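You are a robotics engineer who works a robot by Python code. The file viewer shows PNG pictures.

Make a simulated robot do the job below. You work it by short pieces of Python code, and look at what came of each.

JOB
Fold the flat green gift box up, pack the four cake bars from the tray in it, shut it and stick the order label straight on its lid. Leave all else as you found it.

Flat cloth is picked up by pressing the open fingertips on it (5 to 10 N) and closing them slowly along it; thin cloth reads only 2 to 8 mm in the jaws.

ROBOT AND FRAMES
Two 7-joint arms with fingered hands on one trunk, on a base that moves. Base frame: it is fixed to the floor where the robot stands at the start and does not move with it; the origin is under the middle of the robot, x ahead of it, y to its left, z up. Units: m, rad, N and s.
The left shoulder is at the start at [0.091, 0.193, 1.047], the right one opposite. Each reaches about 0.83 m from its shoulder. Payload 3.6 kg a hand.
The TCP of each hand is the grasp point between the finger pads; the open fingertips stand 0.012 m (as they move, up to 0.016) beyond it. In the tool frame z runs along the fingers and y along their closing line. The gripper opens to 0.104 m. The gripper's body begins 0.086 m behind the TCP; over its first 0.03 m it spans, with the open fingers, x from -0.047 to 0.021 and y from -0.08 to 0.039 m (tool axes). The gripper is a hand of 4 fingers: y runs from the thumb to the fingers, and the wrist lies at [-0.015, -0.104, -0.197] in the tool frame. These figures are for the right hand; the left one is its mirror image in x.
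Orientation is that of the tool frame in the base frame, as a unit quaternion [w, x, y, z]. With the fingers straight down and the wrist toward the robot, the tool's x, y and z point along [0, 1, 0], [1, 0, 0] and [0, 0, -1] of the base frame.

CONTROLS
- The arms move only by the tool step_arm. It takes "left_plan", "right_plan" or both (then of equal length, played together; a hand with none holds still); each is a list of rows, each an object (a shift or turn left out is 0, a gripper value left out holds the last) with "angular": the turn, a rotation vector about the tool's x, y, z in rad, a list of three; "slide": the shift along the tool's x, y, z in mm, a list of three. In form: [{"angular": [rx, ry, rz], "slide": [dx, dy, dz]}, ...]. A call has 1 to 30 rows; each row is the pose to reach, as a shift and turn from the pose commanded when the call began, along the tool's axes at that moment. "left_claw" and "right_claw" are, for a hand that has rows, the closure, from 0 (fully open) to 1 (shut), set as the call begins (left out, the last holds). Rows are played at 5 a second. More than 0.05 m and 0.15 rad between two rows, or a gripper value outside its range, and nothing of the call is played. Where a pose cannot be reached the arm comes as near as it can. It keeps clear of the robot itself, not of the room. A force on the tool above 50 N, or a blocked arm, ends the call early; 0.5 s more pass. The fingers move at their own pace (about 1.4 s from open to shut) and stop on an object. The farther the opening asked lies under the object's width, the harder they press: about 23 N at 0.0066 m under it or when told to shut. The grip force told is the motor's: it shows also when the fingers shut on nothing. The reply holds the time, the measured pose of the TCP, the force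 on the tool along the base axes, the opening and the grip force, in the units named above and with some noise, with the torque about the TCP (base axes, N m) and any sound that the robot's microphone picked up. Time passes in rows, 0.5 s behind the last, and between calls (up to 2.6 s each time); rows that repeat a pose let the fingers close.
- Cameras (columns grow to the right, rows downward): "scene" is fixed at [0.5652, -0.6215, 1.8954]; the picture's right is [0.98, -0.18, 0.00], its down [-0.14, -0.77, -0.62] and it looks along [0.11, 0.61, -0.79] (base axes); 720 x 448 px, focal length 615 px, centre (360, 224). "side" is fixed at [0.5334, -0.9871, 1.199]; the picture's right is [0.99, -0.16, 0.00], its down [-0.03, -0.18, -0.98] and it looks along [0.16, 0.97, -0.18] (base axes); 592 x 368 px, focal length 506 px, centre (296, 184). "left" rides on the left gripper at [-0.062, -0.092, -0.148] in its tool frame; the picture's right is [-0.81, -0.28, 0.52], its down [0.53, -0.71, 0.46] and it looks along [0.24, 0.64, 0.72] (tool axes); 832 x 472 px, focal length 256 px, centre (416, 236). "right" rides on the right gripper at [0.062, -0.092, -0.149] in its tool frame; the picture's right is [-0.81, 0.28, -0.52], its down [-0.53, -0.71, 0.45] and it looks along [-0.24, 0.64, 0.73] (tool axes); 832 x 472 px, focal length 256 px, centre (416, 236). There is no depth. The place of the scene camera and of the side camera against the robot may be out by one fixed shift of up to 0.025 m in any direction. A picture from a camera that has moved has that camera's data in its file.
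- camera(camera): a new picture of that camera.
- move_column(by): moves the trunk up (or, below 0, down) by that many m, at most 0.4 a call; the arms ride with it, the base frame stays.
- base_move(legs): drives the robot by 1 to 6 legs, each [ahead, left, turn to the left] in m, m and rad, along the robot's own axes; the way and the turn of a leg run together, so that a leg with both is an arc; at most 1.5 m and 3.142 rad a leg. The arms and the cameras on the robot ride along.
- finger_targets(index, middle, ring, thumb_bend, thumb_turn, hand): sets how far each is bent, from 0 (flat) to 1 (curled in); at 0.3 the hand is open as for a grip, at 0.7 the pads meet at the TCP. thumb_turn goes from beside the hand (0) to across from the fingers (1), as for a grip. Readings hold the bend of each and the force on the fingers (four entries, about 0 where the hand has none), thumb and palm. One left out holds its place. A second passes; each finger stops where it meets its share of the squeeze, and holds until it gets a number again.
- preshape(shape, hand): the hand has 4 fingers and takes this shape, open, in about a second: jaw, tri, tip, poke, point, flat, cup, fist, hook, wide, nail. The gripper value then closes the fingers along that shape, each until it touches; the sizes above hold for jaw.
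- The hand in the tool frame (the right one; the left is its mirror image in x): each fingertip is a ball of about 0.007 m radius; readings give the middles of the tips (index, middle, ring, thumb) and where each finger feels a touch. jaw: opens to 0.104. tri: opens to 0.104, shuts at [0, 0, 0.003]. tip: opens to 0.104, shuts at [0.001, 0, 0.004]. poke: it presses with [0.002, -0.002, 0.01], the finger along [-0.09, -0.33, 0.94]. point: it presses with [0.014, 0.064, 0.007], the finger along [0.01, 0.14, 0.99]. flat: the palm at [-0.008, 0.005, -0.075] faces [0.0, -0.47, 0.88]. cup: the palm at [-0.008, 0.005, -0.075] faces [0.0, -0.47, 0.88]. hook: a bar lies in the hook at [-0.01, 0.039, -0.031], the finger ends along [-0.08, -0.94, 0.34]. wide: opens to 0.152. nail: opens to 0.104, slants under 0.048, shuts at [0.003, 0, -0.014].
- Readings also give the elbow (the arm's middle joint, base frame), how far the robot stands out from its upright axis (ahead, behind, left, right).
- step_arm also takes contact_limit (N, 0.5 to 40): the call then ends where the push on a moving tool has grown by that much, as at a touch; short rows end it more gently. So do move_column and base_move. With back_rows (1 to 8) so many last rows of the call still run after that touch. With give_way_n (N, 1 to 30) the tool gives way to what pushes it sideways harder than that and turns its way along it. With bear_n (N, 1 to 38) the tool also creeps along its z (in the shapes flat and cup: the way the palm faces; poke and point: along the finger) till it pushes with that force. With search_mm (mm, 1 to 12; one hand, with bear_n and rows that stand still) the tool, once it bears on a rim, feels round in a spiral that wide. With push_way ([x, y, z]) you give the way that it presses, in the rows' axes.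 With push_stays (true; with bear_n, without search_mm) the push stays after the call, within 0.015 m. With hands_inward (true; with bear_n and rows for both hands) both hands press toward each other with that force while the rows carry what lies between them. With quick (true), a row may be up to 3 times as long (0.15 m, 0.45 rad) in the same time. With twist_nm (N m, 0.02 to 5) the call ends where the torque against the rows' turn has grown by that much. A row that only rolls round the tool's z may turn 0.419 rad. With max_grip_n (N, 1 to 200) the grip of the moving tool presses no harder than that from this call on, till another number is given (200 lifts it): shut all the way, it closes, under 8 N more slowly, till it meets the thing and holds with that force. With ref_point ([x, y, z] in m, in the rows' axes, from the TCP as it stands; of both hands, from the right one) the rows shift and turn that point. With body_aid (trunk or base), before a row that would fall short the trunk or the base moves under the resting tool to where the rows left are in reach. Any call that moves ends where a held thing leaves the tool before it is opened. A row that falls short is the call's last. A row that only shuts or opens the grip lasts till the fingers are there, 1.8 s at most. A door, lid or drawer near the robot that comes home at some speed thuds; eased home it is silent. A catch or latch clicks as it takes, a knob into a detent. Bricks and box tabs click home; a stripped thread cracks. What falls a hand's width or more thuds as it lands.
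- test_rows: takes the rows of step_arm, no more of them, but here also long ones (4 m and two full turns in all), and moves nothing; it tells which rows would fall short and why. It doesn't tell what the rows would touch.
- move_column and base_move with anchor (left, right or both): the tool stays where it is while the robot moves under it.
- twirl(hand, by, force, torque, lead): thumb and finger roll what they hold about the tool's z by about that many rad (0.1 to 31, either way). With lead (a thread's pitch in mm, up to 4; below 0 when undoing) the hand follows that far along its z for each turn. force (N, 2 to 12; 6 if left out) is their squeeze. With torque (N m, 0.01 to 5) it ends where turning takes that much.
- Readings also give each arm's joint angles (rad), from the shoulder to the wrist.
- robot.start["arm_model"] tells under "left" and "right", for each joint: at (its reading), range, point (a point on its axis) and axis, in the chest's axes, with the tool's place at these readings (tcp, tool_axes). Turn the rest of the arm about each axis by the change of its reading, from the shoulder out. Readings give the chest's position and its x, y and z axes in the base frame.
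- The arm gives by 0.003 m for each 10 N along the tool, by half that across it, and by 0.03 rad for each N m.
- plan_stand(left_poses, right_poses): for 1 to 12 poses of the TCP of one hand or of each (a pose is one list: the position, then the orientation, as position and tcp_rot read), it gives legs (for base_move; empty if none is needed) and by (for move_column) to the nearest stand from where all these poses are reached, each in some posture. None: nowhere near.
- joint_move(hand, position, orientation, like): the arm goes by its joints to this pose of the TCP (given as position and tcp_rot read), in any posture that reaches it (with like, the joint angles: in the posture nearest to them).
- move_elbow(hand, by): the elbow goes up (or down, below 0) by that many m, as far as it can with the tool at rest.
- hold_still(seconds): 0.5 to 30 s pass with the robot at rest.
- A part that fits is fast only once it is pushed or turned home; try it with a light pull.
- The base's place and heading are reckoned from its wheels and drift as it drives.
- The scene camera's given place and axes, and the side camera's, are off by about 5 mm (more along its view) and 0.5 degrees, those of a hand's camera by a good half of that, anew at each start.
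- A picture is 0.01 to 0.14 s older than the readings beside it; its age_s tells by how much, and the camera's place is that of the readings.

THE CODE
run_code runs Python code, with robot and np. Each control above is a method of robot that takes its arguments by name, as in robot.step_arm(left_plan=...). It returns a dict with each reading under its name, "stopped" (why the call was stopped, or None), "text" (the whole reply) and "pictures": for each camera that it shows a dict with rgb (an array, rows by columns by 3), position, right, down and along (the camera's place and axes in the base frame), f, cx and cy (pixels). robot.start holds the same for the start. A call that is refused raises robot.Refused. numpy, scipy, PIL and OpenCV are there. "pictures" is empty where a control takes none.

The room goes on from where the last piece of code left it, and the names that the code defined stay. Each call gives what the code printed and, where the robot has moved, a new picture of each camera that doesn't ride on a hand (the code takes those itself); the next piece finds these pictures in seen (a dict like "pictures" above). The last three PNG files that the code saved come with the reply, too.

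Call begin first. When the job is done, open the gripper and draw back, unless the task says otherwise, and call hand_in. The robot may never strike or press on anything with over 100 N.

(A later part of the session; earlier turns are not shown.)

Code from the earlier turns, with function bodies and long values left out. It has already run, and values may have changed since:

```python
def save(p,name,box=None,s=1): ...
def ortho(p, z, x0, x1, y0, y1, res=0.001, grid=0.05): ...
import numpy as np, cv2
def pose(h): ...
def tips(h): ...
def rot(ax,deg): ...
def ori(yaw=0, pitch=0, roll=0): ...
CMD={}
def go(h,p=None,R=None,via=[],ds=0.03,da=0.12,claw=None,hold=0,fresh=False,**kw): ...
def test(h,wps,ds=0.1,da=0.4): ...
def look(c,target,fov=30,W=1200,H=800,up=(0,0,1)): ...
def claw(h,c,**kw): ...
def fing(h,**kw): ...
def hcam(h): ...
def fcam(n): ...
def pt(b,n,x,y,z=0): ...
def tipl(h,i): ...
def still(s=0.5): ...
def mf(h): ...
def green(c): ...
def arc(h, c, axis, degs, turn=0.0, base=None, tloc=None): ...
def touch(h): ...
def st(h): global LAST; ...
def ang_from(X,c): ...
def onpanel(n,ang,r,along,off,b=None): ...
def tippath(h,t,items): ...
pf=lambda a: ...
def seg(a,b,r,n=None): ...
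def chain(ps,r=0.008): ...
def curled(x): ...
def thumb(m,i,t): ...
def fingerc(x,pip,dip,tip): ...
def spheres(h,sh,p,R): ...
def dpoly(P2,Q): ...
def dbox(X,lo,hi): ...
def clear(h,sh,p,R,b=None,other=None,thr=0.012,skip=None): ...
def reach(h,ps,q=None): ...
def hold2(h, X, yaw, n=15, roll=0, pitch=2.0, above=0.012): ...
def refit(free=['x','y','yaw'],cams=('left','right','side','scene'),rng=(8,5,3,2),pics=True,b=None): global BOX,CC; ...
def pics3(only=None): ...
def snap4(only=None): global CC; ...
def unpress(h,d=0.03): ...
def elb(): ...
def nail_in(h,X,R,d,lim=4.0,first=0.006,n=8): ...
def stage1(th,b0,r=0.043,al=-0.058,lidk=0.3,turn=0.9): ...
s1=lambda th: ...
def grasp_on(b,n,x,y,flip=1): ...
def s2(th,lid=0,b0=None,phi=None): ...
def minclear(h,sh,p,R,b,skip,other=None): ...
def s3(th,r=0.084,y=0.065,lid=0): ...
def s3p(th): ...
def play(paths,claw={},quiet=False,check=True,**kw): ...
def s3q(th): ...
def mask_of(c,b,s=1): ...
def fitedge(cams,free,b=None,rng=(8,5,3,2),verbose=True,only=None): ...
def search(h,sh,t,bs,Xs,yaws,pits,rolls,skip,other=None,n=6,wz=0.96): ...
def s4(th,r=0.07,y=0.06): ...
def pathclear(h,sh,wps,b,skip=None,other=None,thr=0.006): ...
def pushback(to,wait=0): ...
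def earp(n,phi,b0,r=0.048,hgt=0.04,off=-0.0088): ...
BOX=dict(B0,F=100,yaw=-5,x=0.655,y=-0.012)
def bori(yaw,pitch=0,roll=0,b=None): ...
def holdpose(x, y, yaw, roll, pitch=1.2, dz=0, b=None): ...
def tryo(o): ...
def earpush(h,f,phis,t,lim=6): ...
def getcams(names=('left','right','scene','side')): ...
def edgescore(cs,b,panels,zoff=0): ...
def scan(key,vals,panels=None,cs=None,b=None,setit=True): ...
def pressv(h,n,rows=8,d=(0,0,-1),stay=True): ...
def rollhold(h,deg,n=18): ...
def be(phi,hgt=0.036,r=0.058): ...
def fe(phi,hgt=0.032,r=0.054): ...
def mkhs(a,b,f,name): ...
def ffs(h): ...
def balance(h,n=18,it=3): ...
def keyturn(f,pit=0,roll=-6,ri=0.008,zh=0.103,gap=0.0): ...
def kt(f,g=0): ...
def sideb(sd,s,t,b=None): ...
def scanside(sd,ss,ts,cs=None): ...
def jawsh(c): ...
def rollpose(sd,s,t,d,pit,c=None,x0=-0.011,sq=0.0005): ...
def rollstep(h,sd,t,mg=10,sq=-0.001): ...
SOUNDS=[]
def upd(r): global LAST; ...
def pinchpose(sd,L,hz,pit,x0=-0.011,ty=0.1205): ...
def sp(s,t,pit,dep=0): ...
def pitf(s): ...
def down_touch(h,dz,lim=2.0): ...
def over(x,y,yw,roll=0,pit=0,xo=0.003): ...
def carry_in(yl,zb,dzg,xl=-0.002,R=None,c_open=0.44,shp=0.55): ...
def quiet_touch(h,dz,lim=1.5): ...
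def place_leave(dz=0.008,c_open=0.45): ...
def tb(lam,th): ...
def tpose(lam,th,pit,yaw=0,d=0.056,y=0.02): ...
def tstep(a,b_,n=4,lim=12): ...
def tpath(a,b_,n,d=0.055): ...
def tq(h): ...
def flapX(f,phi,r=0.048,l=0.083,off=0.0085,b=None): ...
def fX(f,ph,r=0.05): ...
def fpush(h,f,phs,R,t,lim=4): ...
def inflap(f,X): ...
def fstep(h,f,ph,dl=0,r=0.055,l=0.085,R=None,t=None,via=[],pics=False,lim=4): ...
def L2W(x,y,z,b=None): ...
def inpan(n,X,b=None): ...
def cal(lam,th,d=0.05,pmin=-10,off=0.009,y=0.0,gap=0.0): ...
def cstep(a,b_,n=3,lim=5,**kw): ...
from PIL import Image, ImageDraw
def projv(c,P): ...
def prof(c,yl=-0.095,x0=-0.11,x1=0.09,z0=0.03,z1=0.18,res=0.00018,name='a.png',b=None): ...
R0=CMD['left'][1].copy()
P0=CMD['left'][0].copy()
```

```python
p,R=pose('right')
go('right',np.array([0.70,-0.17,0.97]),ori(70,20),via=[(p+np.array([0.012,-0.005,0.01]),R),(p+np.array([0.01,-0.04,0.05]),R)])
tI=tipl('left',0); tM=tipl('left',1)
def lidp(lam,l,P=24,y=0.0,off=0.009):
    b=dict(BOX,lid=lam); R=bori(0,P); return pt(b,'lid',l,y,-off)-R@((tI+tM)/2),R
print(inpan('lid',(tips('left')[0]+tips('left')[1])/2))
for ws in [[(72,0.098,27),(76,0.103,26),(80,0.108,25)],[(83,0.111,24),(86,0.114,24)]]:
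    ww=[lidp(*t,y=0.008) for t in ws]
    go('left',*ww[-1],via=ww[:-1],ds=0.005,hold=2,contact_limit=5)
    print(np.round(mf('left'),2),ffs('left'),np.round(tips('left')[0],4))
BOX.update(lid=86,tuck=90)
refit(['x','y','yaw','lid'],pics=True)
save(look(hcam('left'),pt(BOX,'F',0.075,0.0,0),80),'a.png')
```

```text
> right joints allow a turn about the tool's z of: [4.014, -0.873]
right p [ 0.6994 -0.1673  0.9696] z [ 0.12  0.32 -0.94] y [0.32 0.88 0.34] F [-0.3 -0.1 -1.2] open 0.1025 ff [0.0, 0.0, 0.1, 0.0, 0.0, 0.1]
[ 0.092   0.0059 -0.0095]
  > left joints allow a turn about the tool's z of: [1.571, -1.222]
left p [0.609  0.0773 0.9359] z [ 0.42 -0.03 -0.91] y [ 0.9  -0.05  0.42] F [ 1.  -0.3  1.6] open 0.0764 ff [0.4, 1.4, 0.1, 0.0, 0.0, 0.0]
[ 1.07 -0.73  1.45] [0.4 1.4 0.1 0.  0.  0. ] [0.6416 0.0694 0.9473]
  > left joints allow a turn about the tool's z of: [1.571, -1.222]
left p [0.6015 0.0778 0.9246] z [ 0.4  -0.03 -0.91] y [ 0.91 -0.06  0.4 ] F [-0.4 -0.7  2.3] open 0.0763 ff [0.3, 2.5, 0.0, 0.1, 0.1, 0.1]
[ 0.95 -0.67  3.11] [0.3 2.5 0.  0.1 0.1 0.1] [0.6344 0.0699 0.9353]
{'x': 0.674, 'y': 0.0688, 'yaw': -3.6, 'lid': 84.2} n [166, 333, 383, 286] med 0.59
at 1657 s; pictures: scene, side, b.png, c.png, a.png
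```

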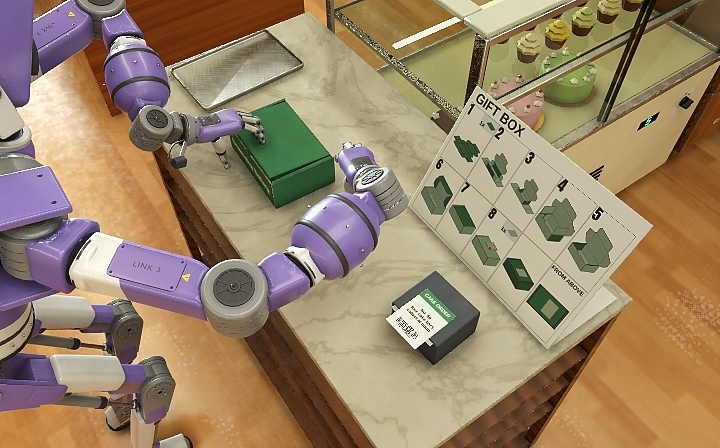

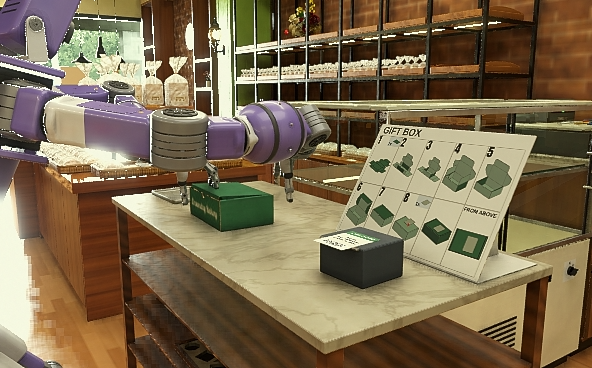

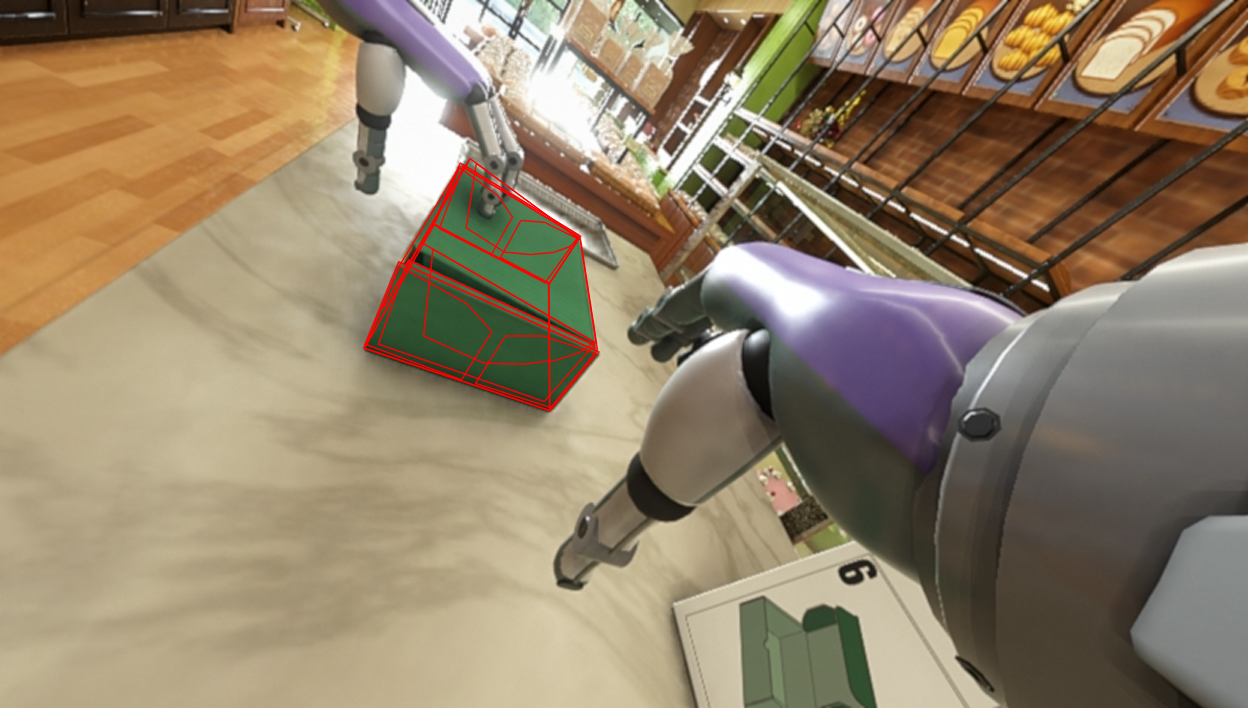

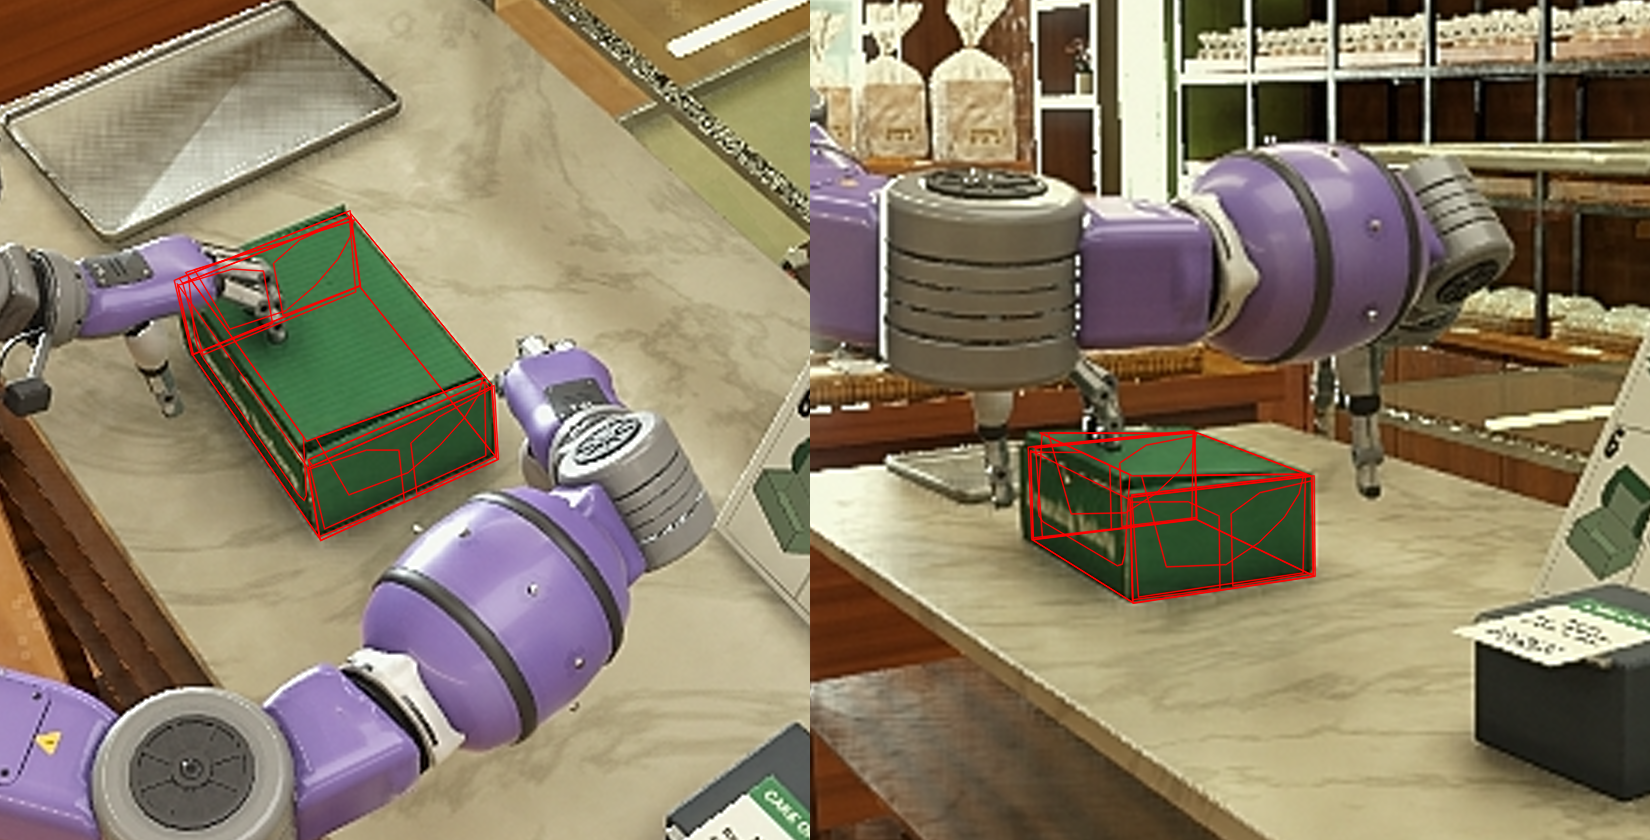

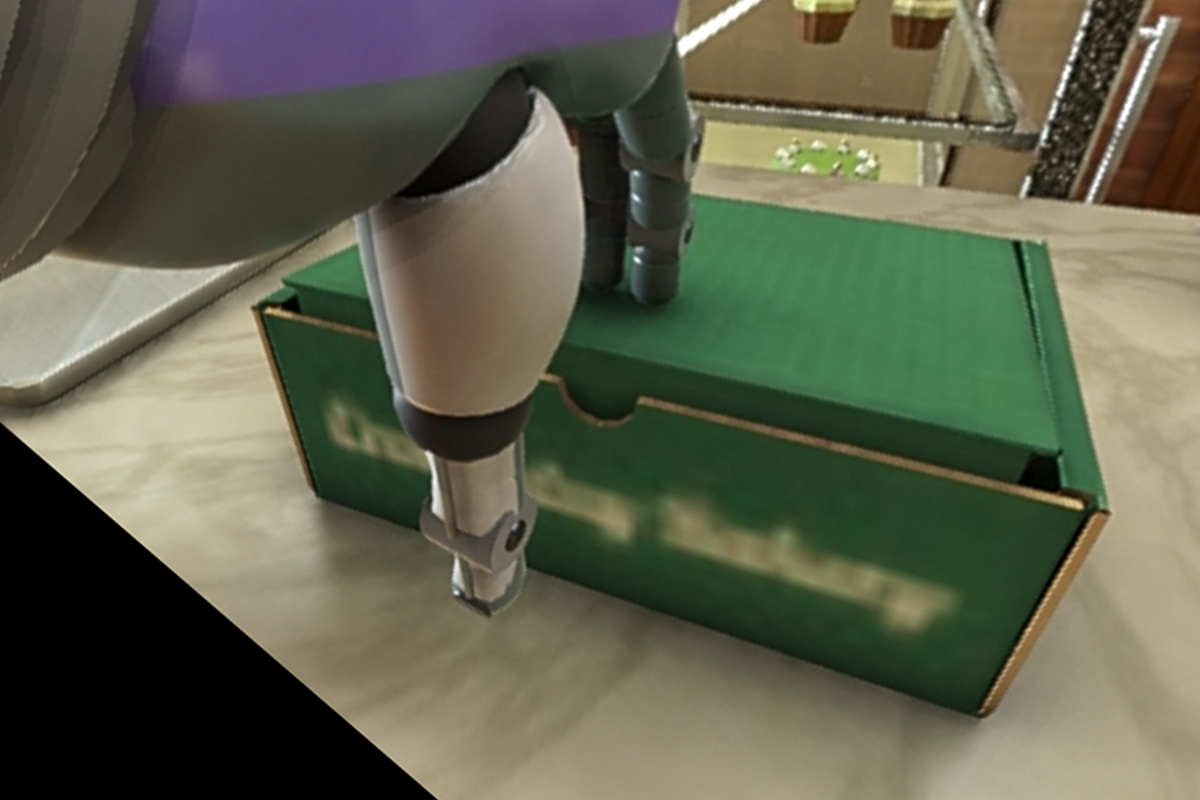

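```python
for i in range(6):
    P0=CMD['left'][0].copy()
    go('left',P0+np.array([-0.0003,0,-0.003]),CMD['left'][1],ds=0.003,hold=3,contact_limit=6)
    F=mf('left'); print(i,np.round(F,2),ffs('left'),np.round(tips('left')[1],4))
    if F[2]>7.5 or LAST['stopped']: break
BOX.update(lid=90,tuck=88)
refit(['x','y','yaw','lid'],pics=False)
save(look(hcam('left'),pt(BOX,'F',0.075,0.0,0),80),'a.png')
save(look(hcam('right'),pt(BOX,'bot',0,-0.1,0.06),45),'b.png')
save(look(fcam('side'),pt(BOX,'bot',0,0,0.06),14),'c.png')
```

```text
> left joints allow a turn about the tool's z of: [1.571, -1.222]
left p [0.6013 0.0785 0.9221] z [ 0.41 -0.03 -0.91] y [ 0.91 -0.06  0.41] F [0.6 0.2 1.3] open 0.0762 ff [0.2, 2.1, 0.1, 0.0, 0.0, 0.0]
0 [ 0.6  -0.02  2.49] [0.2 2.1 0.1 0.  0.  0. ] [0.6359 0.0871 0.933 ]
  > left joints allow a turn about the tool's z of: [1.571, -1.222]
left p [0.6012 0.0773 0.9185] z [ 0.41 -0.03 -0.91] y [ 0.91 -0.06  0.41] F [ 0.2 -1.1  2.1] open 0.076 ff [0.2, 2.2, 0.1, 0.0, 0.0, 0.0]
1 [ 0.38 -0.31  2.41] [0.2 2.2 0.1 0.  0.  0. ] [0.6358 0.086  0.9294]
  > left joints allow a turn about the tool's z of: [1.571, -1.222]
left p [0.5996 0.0782 0.9157] z [ 0.4  -0.03 -0.92] y [ 0.91 -0.06  0.4 ] F [-0.1  1.   1. ] open 0.0759 ff [0.1, 0.9, 0.0, 0.1, 0.0, 0.0]
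2 [0.31 0.14 1.01] [0.1 0.9 0.  0.1 0.  0. ] [0.6342 0.0868 0.9265]
  > left joints allow a turn about the tool's z of: [1.571, -1.222]
left p [0.5987 0.078  0.914 ] z [ 0.41 -0.03 -0.91] y [ 0.91 -0.06  0.41] F [ 0.5 -0.2  2.9] open 0.076 ff [0.1, 2.9, 0.0, 0.0, 0.0, 0.0]
3 [ 0.03 -0.4   3.29] [0.1 2.9 0.  0.  0.  0. ] [0.6333 0.0866 0.9249]
  > left joints allow a turn about the tool's z of: [1.571, -1.222]
left p [0.5993 0.0779 0.9131] z [ 0.41 -0.03 -0.91] y [ 0.91 -0.06  0.41] F [1.3 0.5 6.4] open 0.0767 ff [0.8, 5.8, 0.0, 0.0, 0.1, 0.1]
4 [-0.22 -0.15  6.64] [0.8 5.8 0.  0.  0.1 0.1] [0.6353 0.0871 0.9249]
  > left joints allow a turn about the tool's z of: [6.283, -1.222]
left p [0.5985 0.0763 0.9122] z [ 0.42 -0.03 -0.91] y [ 0.91 -0.05  0.42] F [-1.6  2.4  9.7] open 0.0766 ff [3.1, 7.8, 0.0, 0.0, 0.0, 0.0]
5 [-1.64  1.43 10.51] [3.1 7.8 0.  0.  0.  0. ] [0.634  0.0847 0.9247]
{'x': 0.6737, 'y': 0.0703, 'yaw': -3.7, 'lid': 86.4} n [146, 349, 414, 308] med 0.57
at 1665 s; pictures: scene, side, a.png, b.png, c.png
```

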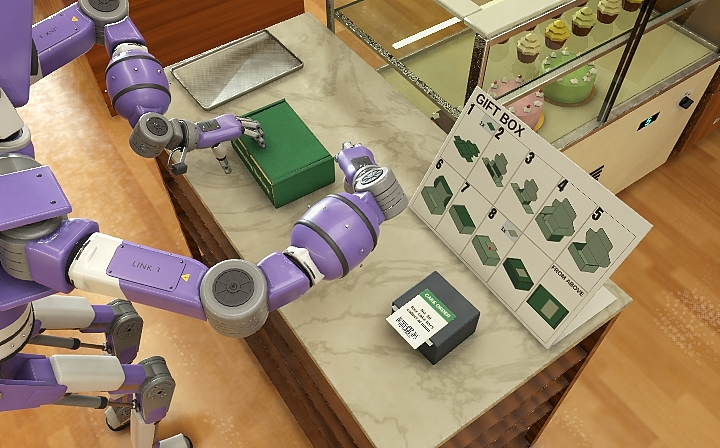

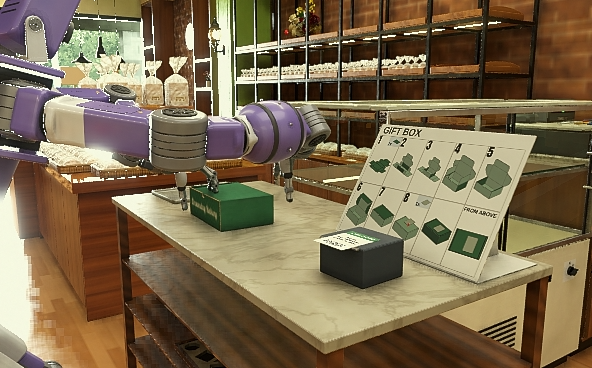

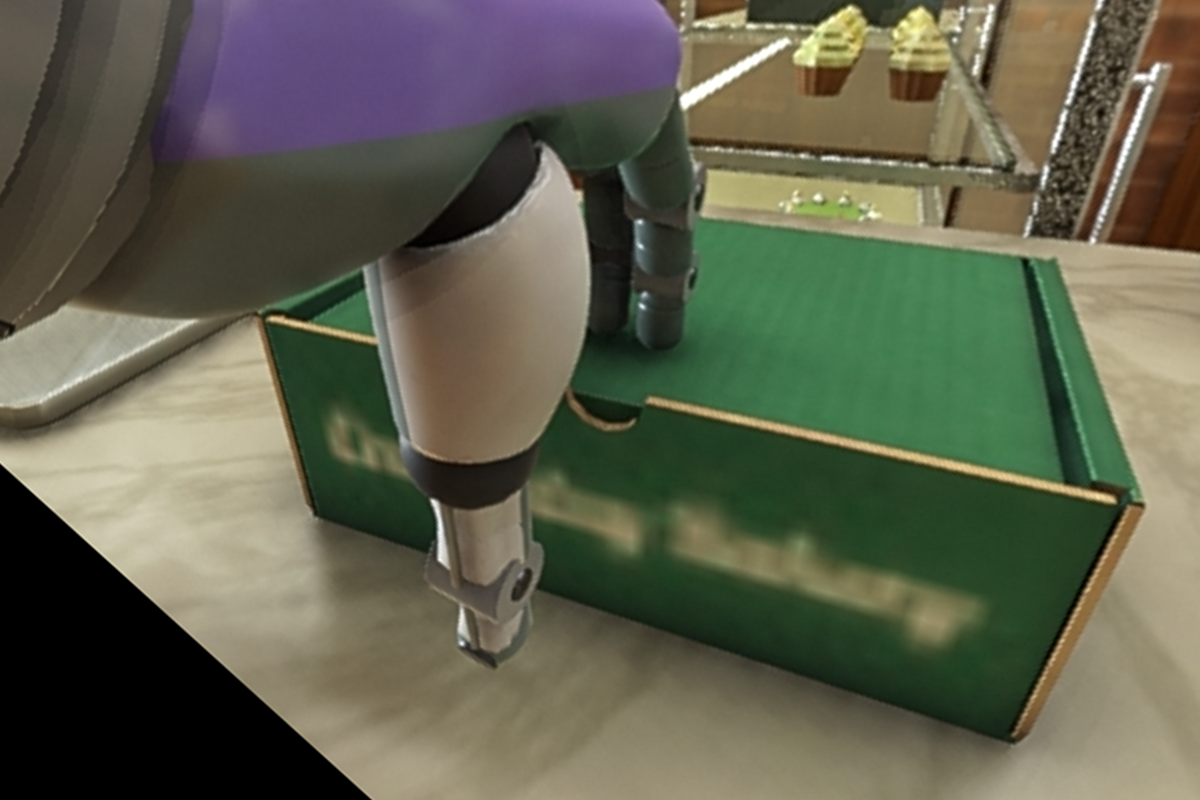

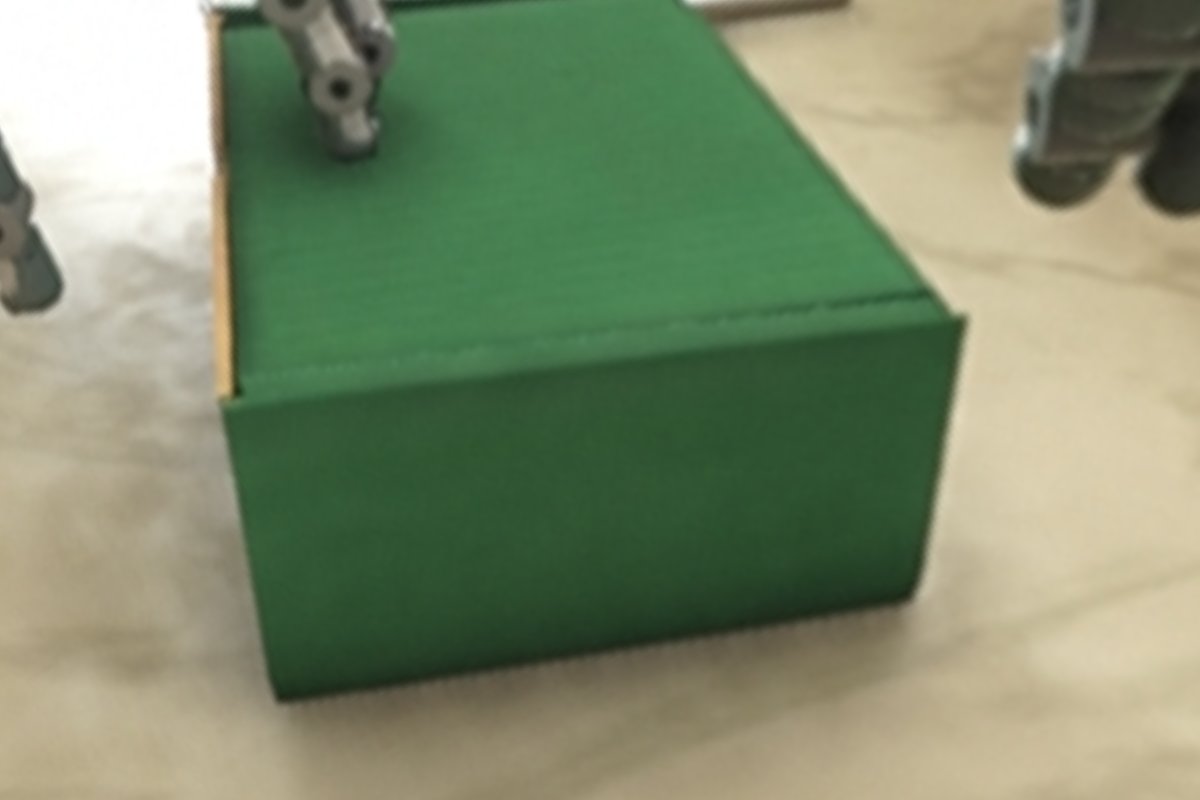

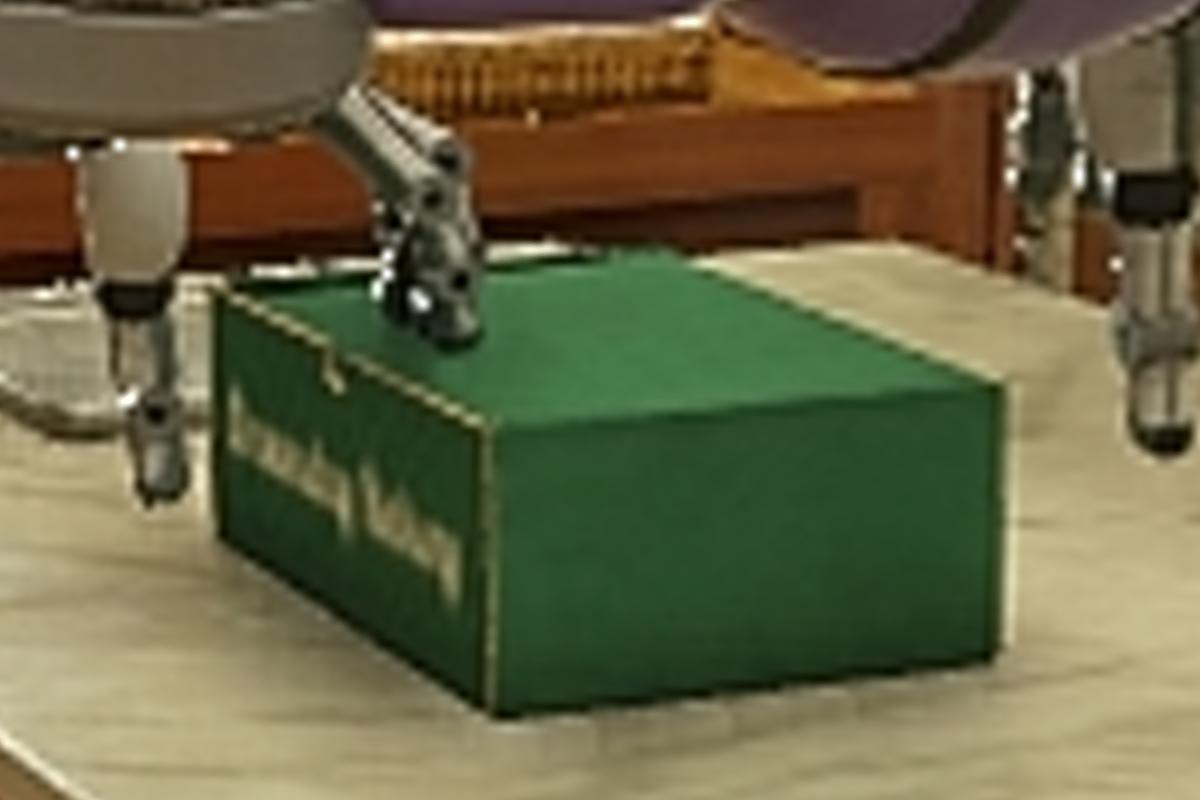

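```python
P0=CMD['left'][0].copy(); R0=CMD['left'][1].copy()
go('left',P0+np.array([0.001,0,0.003]),R0,ds=0.003); still(10); print(np.round(mf('left'),2))
for i in range(3):
    P0=CMD['left'][0].copy()
    go('left',P0+np.array([0,0,0.003]),R0,ds=0.003,hold=3); print(np.round(mf('left'),2),ffs('left'),np.round(tips('left')[1],4))
go('left',P0+np.array([-0.0,0,0.04]),R0)
still(5)
print(SOUNDS[-5:])
save(look(hcam('left'),pt(BOX,'F',0.075,0.0,0),80),'a.png')
save(look(hcam('right'),pt(BOX,'bot',0,-0.1,0.06),45),'b.png')
save(look(fcam('side'),pt(BOX,'bot',0,0,0.06),14),'c.png')
```

```text
> left joints allow a turn about the tool's z of: [1.571, -1.222]
left p [0.5987 0.0768 0.9131] z [ 0.42 -0.03 -0.91] y [ 0.91 -0.05  0.42] F [-1.3  1.3  7.5] open 0.076 ff [2.0, 5.2, 0.0, 0.0, 0.0, 0.1]
[-1.55  0.9   7.27]
  > left joints allow a turn about the tool's z of: [1.571, -1.222]
left p [0.6001 0.0767 0.9147] z [ 0.41 -0.03 -0.91] y [ 0.91 -0.06  0.41] F [-0.5  0.   3.8] open 0.0758 ff [0.4, 3.1, 0.1, 0.0, 0.0, 0.0]
[0.55 0.54 3.62] [0.4 3.1 0.1 0.  0.  0. ] [0.6361 0.085  0.9258]
  > left joints allow a turn about the tool's z of: [1.571, -1.222]
left p [0.5985 0.0778 0.9156] z [ 0.4  -0.03 -0.92] y [ 0.91 -0.06  0.4 ] F [ 0.2  0.1 -0.2] open 0.0756 ff [0.0, 0.1, 0.0, 0.0, 0.1, 0.1]
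[-0.04 -0.17  0.13] [0.  0.1 0.  0.  0.1 0.1] [0.633  0.0872 0.9256]
  > left joints allow a turn about the tool's z of: [1.571, -1.222]
left p [0.5993 0.0793 0.9182] z [ 0.4  -0.03 -0.92] y [ 0.91 -0.06  0.4 ] F [-0.5  0.3 -0.2] open 0.0756 ff [0.0, 0.0, 0.1, 0.0, 0.0, 0.1]
[ 0.15 -0.22 -0.1 ] [0.  0.  0.1 0.  0.  0.1] [0.6338 0.0887 0.9282]
  > left joints allow a turn about the tool's z of: [1.396, -1.222]
left p [0.6007 0.0779 0.9544] z [ 0.4  -0.03 -0.92] y [ 0.91 -0.06  0.4 ] F [-0.2  0.6  0.2] open 0.0756 ff [0.0, 0.0, 0.1, 0.0, 0.0, 0.1]
[(1081.6, 'heard: click, click'), (1083.6, 'heard: click, click'), (1205.4, 'heard: click, click'), (1210.2, 'heard: click, click')]
at 1684 s; pictures: scene, side, a.png, b.png, c.png
```

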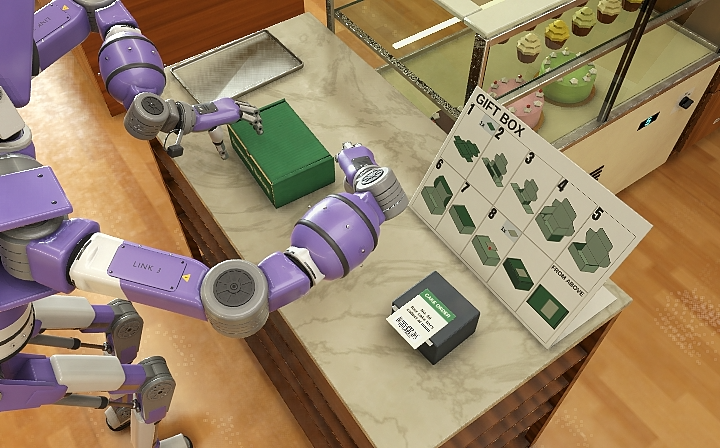

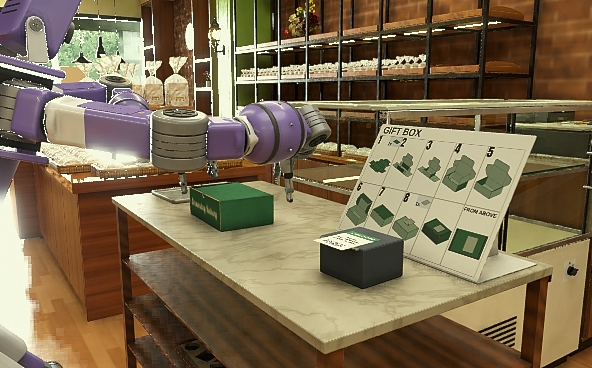

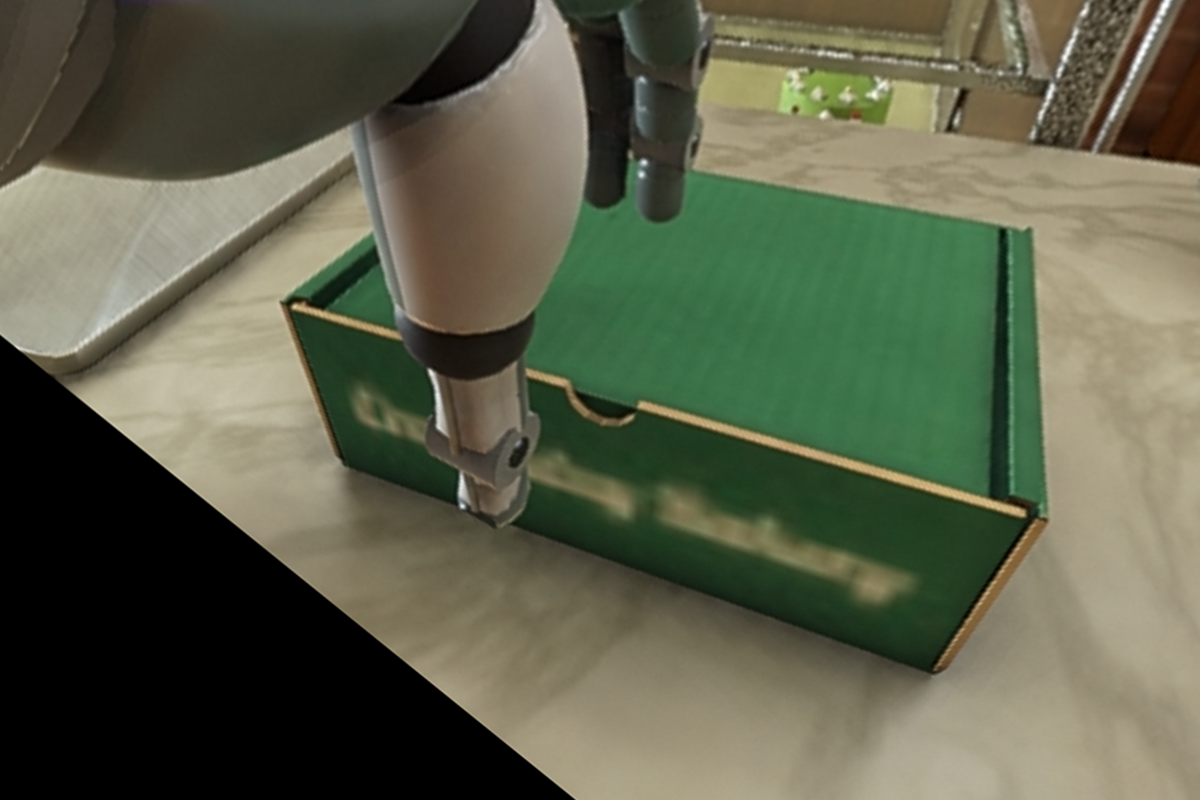

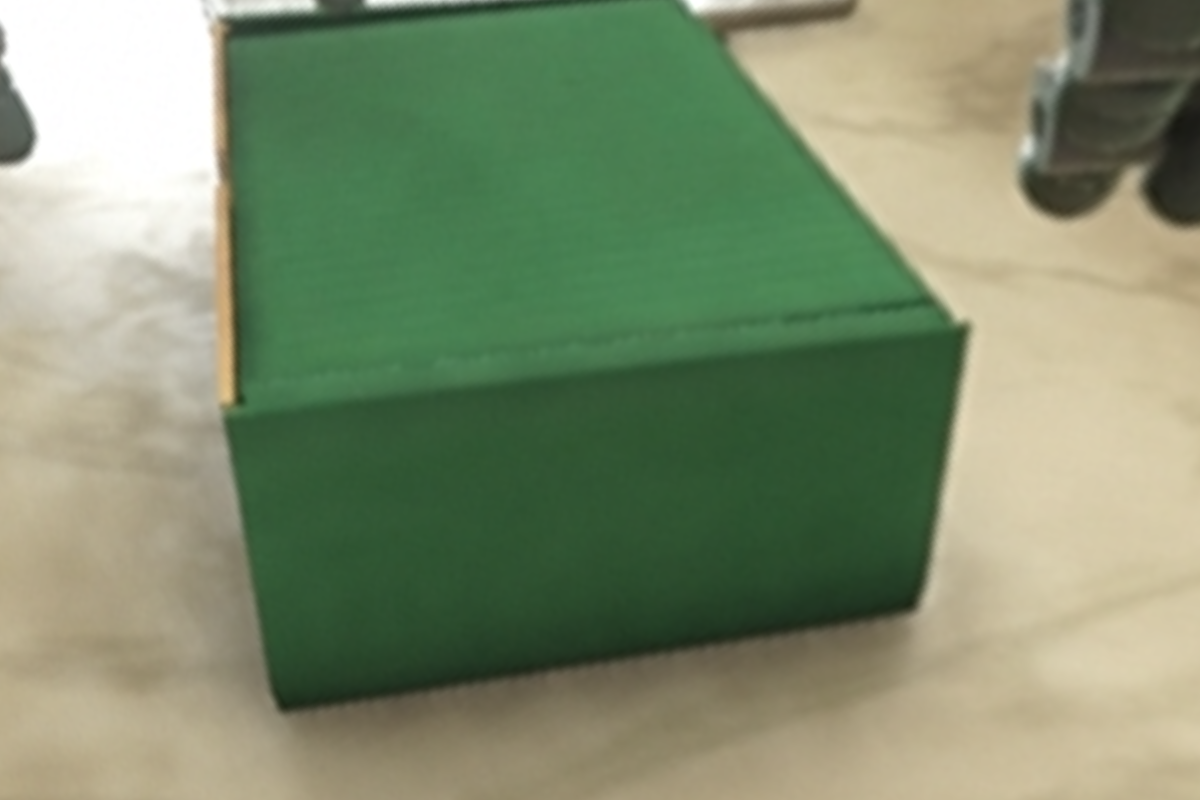

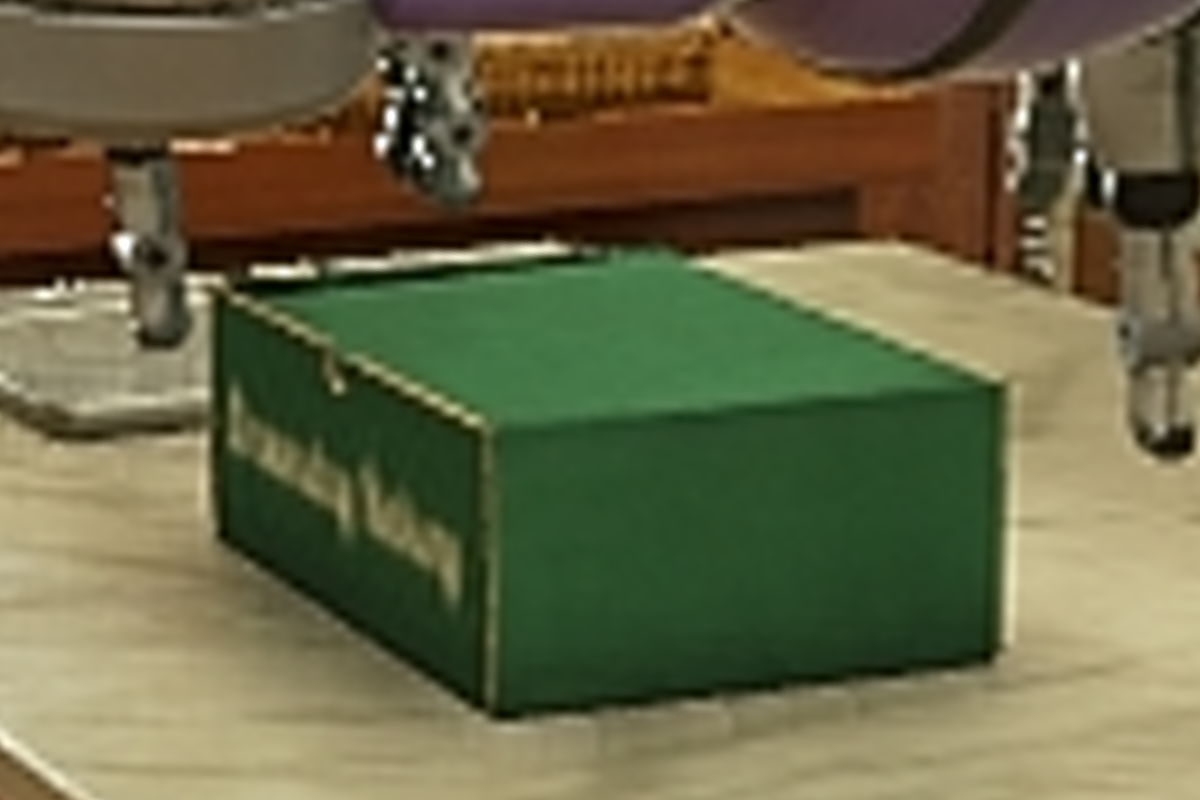

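```python
BOX.update(lid=91,tuck=88)
claw('left',0.0)
go('left',np.array([0.60,0.26,1.02]),ori(-50,10),via=[(np.array([0.60,0.10,1.0]),ori(-10,15))])
refit(['x','y','yaw'],pics=False)
w=[(np.array([0.66,-0.26,1.04]),ori(35,10)),(np.array([0.64,-0.47,1.04]),ori(0,0))]
print(test('right',w))
go('right',*w[-1],via=w[:-1]); elb()
c=hcam('right'); save(c,'a.png',s=1.5)
o=ortho(c,0.917,0.56,0.80,-0.52,-0.30,res=0.00025,grid=0.01); save(o,'b.png')
CR1=c
```

```text
> left joints allow a turn about the tool's z of: [2.967, -3.142]
left p [0.5978 0.2584 1.0209] z [ 0.11 -0.14 -0.98] y [ 0.63 -0.75  0.18] F [0.4 0.5 0.3] open 0.0968 ff [0.1, 0.0, 0.0, 0.0, 0.1, 0.0]
{'x': 0.6736, 'y': 0.0722, 'yaw': -3.6} n [252, 349, 417, 289] med 0.58
every row is in reach
right fingertips at the last pose, as now bent (base frame): [[0.808, -0.084, 1.036], [0.815, -0.099, 1.035], [0.822, -0.114, 1.039], [0.703, -0.139, 1.037]]
  > right joints allow a turn about the tool's z of: [2.269, -0.698]
right p [ 0.6377 -0.4697  1.0386] z [-0.  0. -1.] y [ 1.  0. -0.] F [-0.  -0.1 -0.6] open 0.1025 ff [0.1, 0.0, 0.0, 0.1, 0.0, 0.0]
elbows [0.295 0.553 1.193] [ 0.262 -0.419  1.163]
at 1700 s; pictures: scene, side, a.png, b.png
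```

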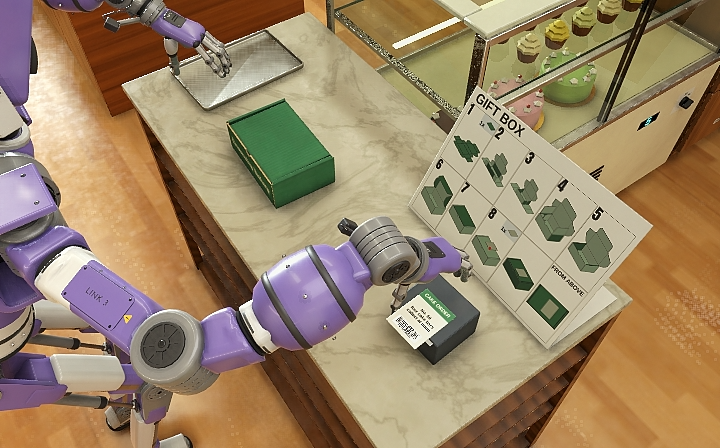

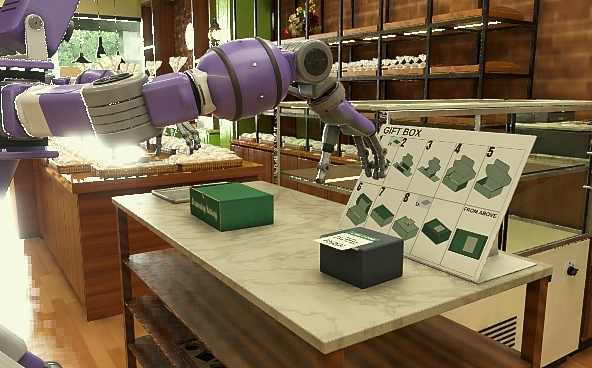

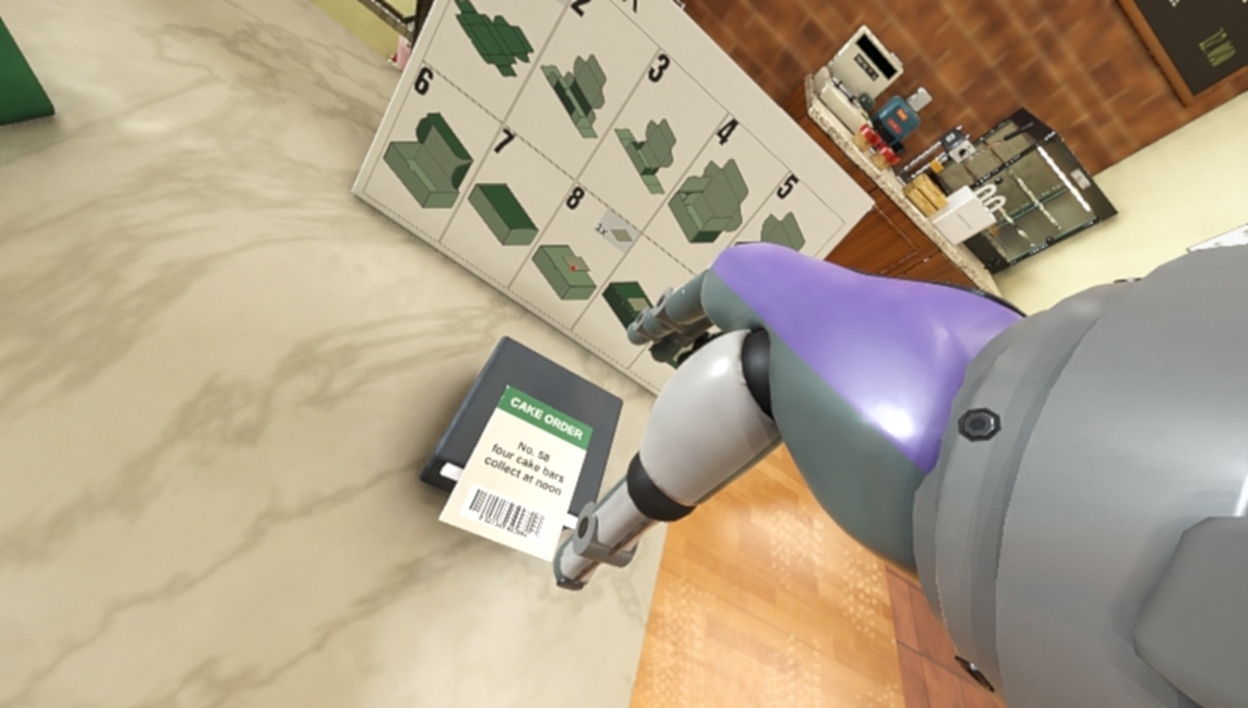

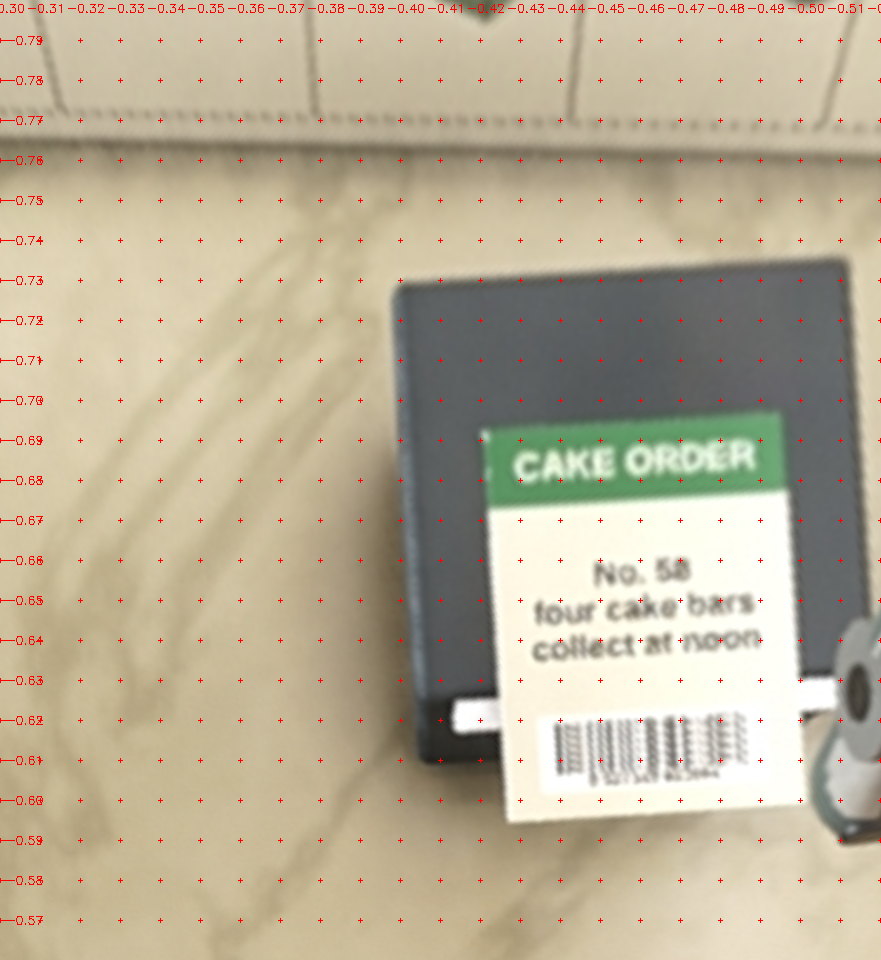

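```python
go('right',np.array([0.60,-0.56,1.00]),ori(-5,10)); elb()
CR2=hcam('right'); save(CR2,'a.png',s=1.5)
s0=robot.start['pictures']['scene']['rgb']; s1=fcam('scene')['rgb']
Image.fromarray(np.hstack([s0[70:400,380:660],s1[70:400,380:660]])).resize((1400,825),Image.LANCZOS).save('c.png')
o=ortho(CR2,0.917,0.56,0.80,-0.56,-0.34,res=0.00025,grid=0.01); save(o,'b.png')
print(CR1['position'],CR2['position'])
```

```text
> right joints allow a turn about the tool's z of: [2.443, -0.698]
right p [ 0.5988 -0.5595  0.9995] z [ 0.18 -0.02 -0.98] y [ 0.98 -0.08  0.18] F [-0.1  0.4 -0.8] open 0.1025 ff [0.0, 0.0, 0.1, 0.0, 0.1, 0.0]
elbows [0.295 0.553 1.193] [ 0.203 -0.427  1.154]
[ 0.5497 -0.4079  1.1783] [ 0.4906 -0.4886  1.1212]
at 1705 s; pictures: scene, side, a.png, c.png, b.png
```

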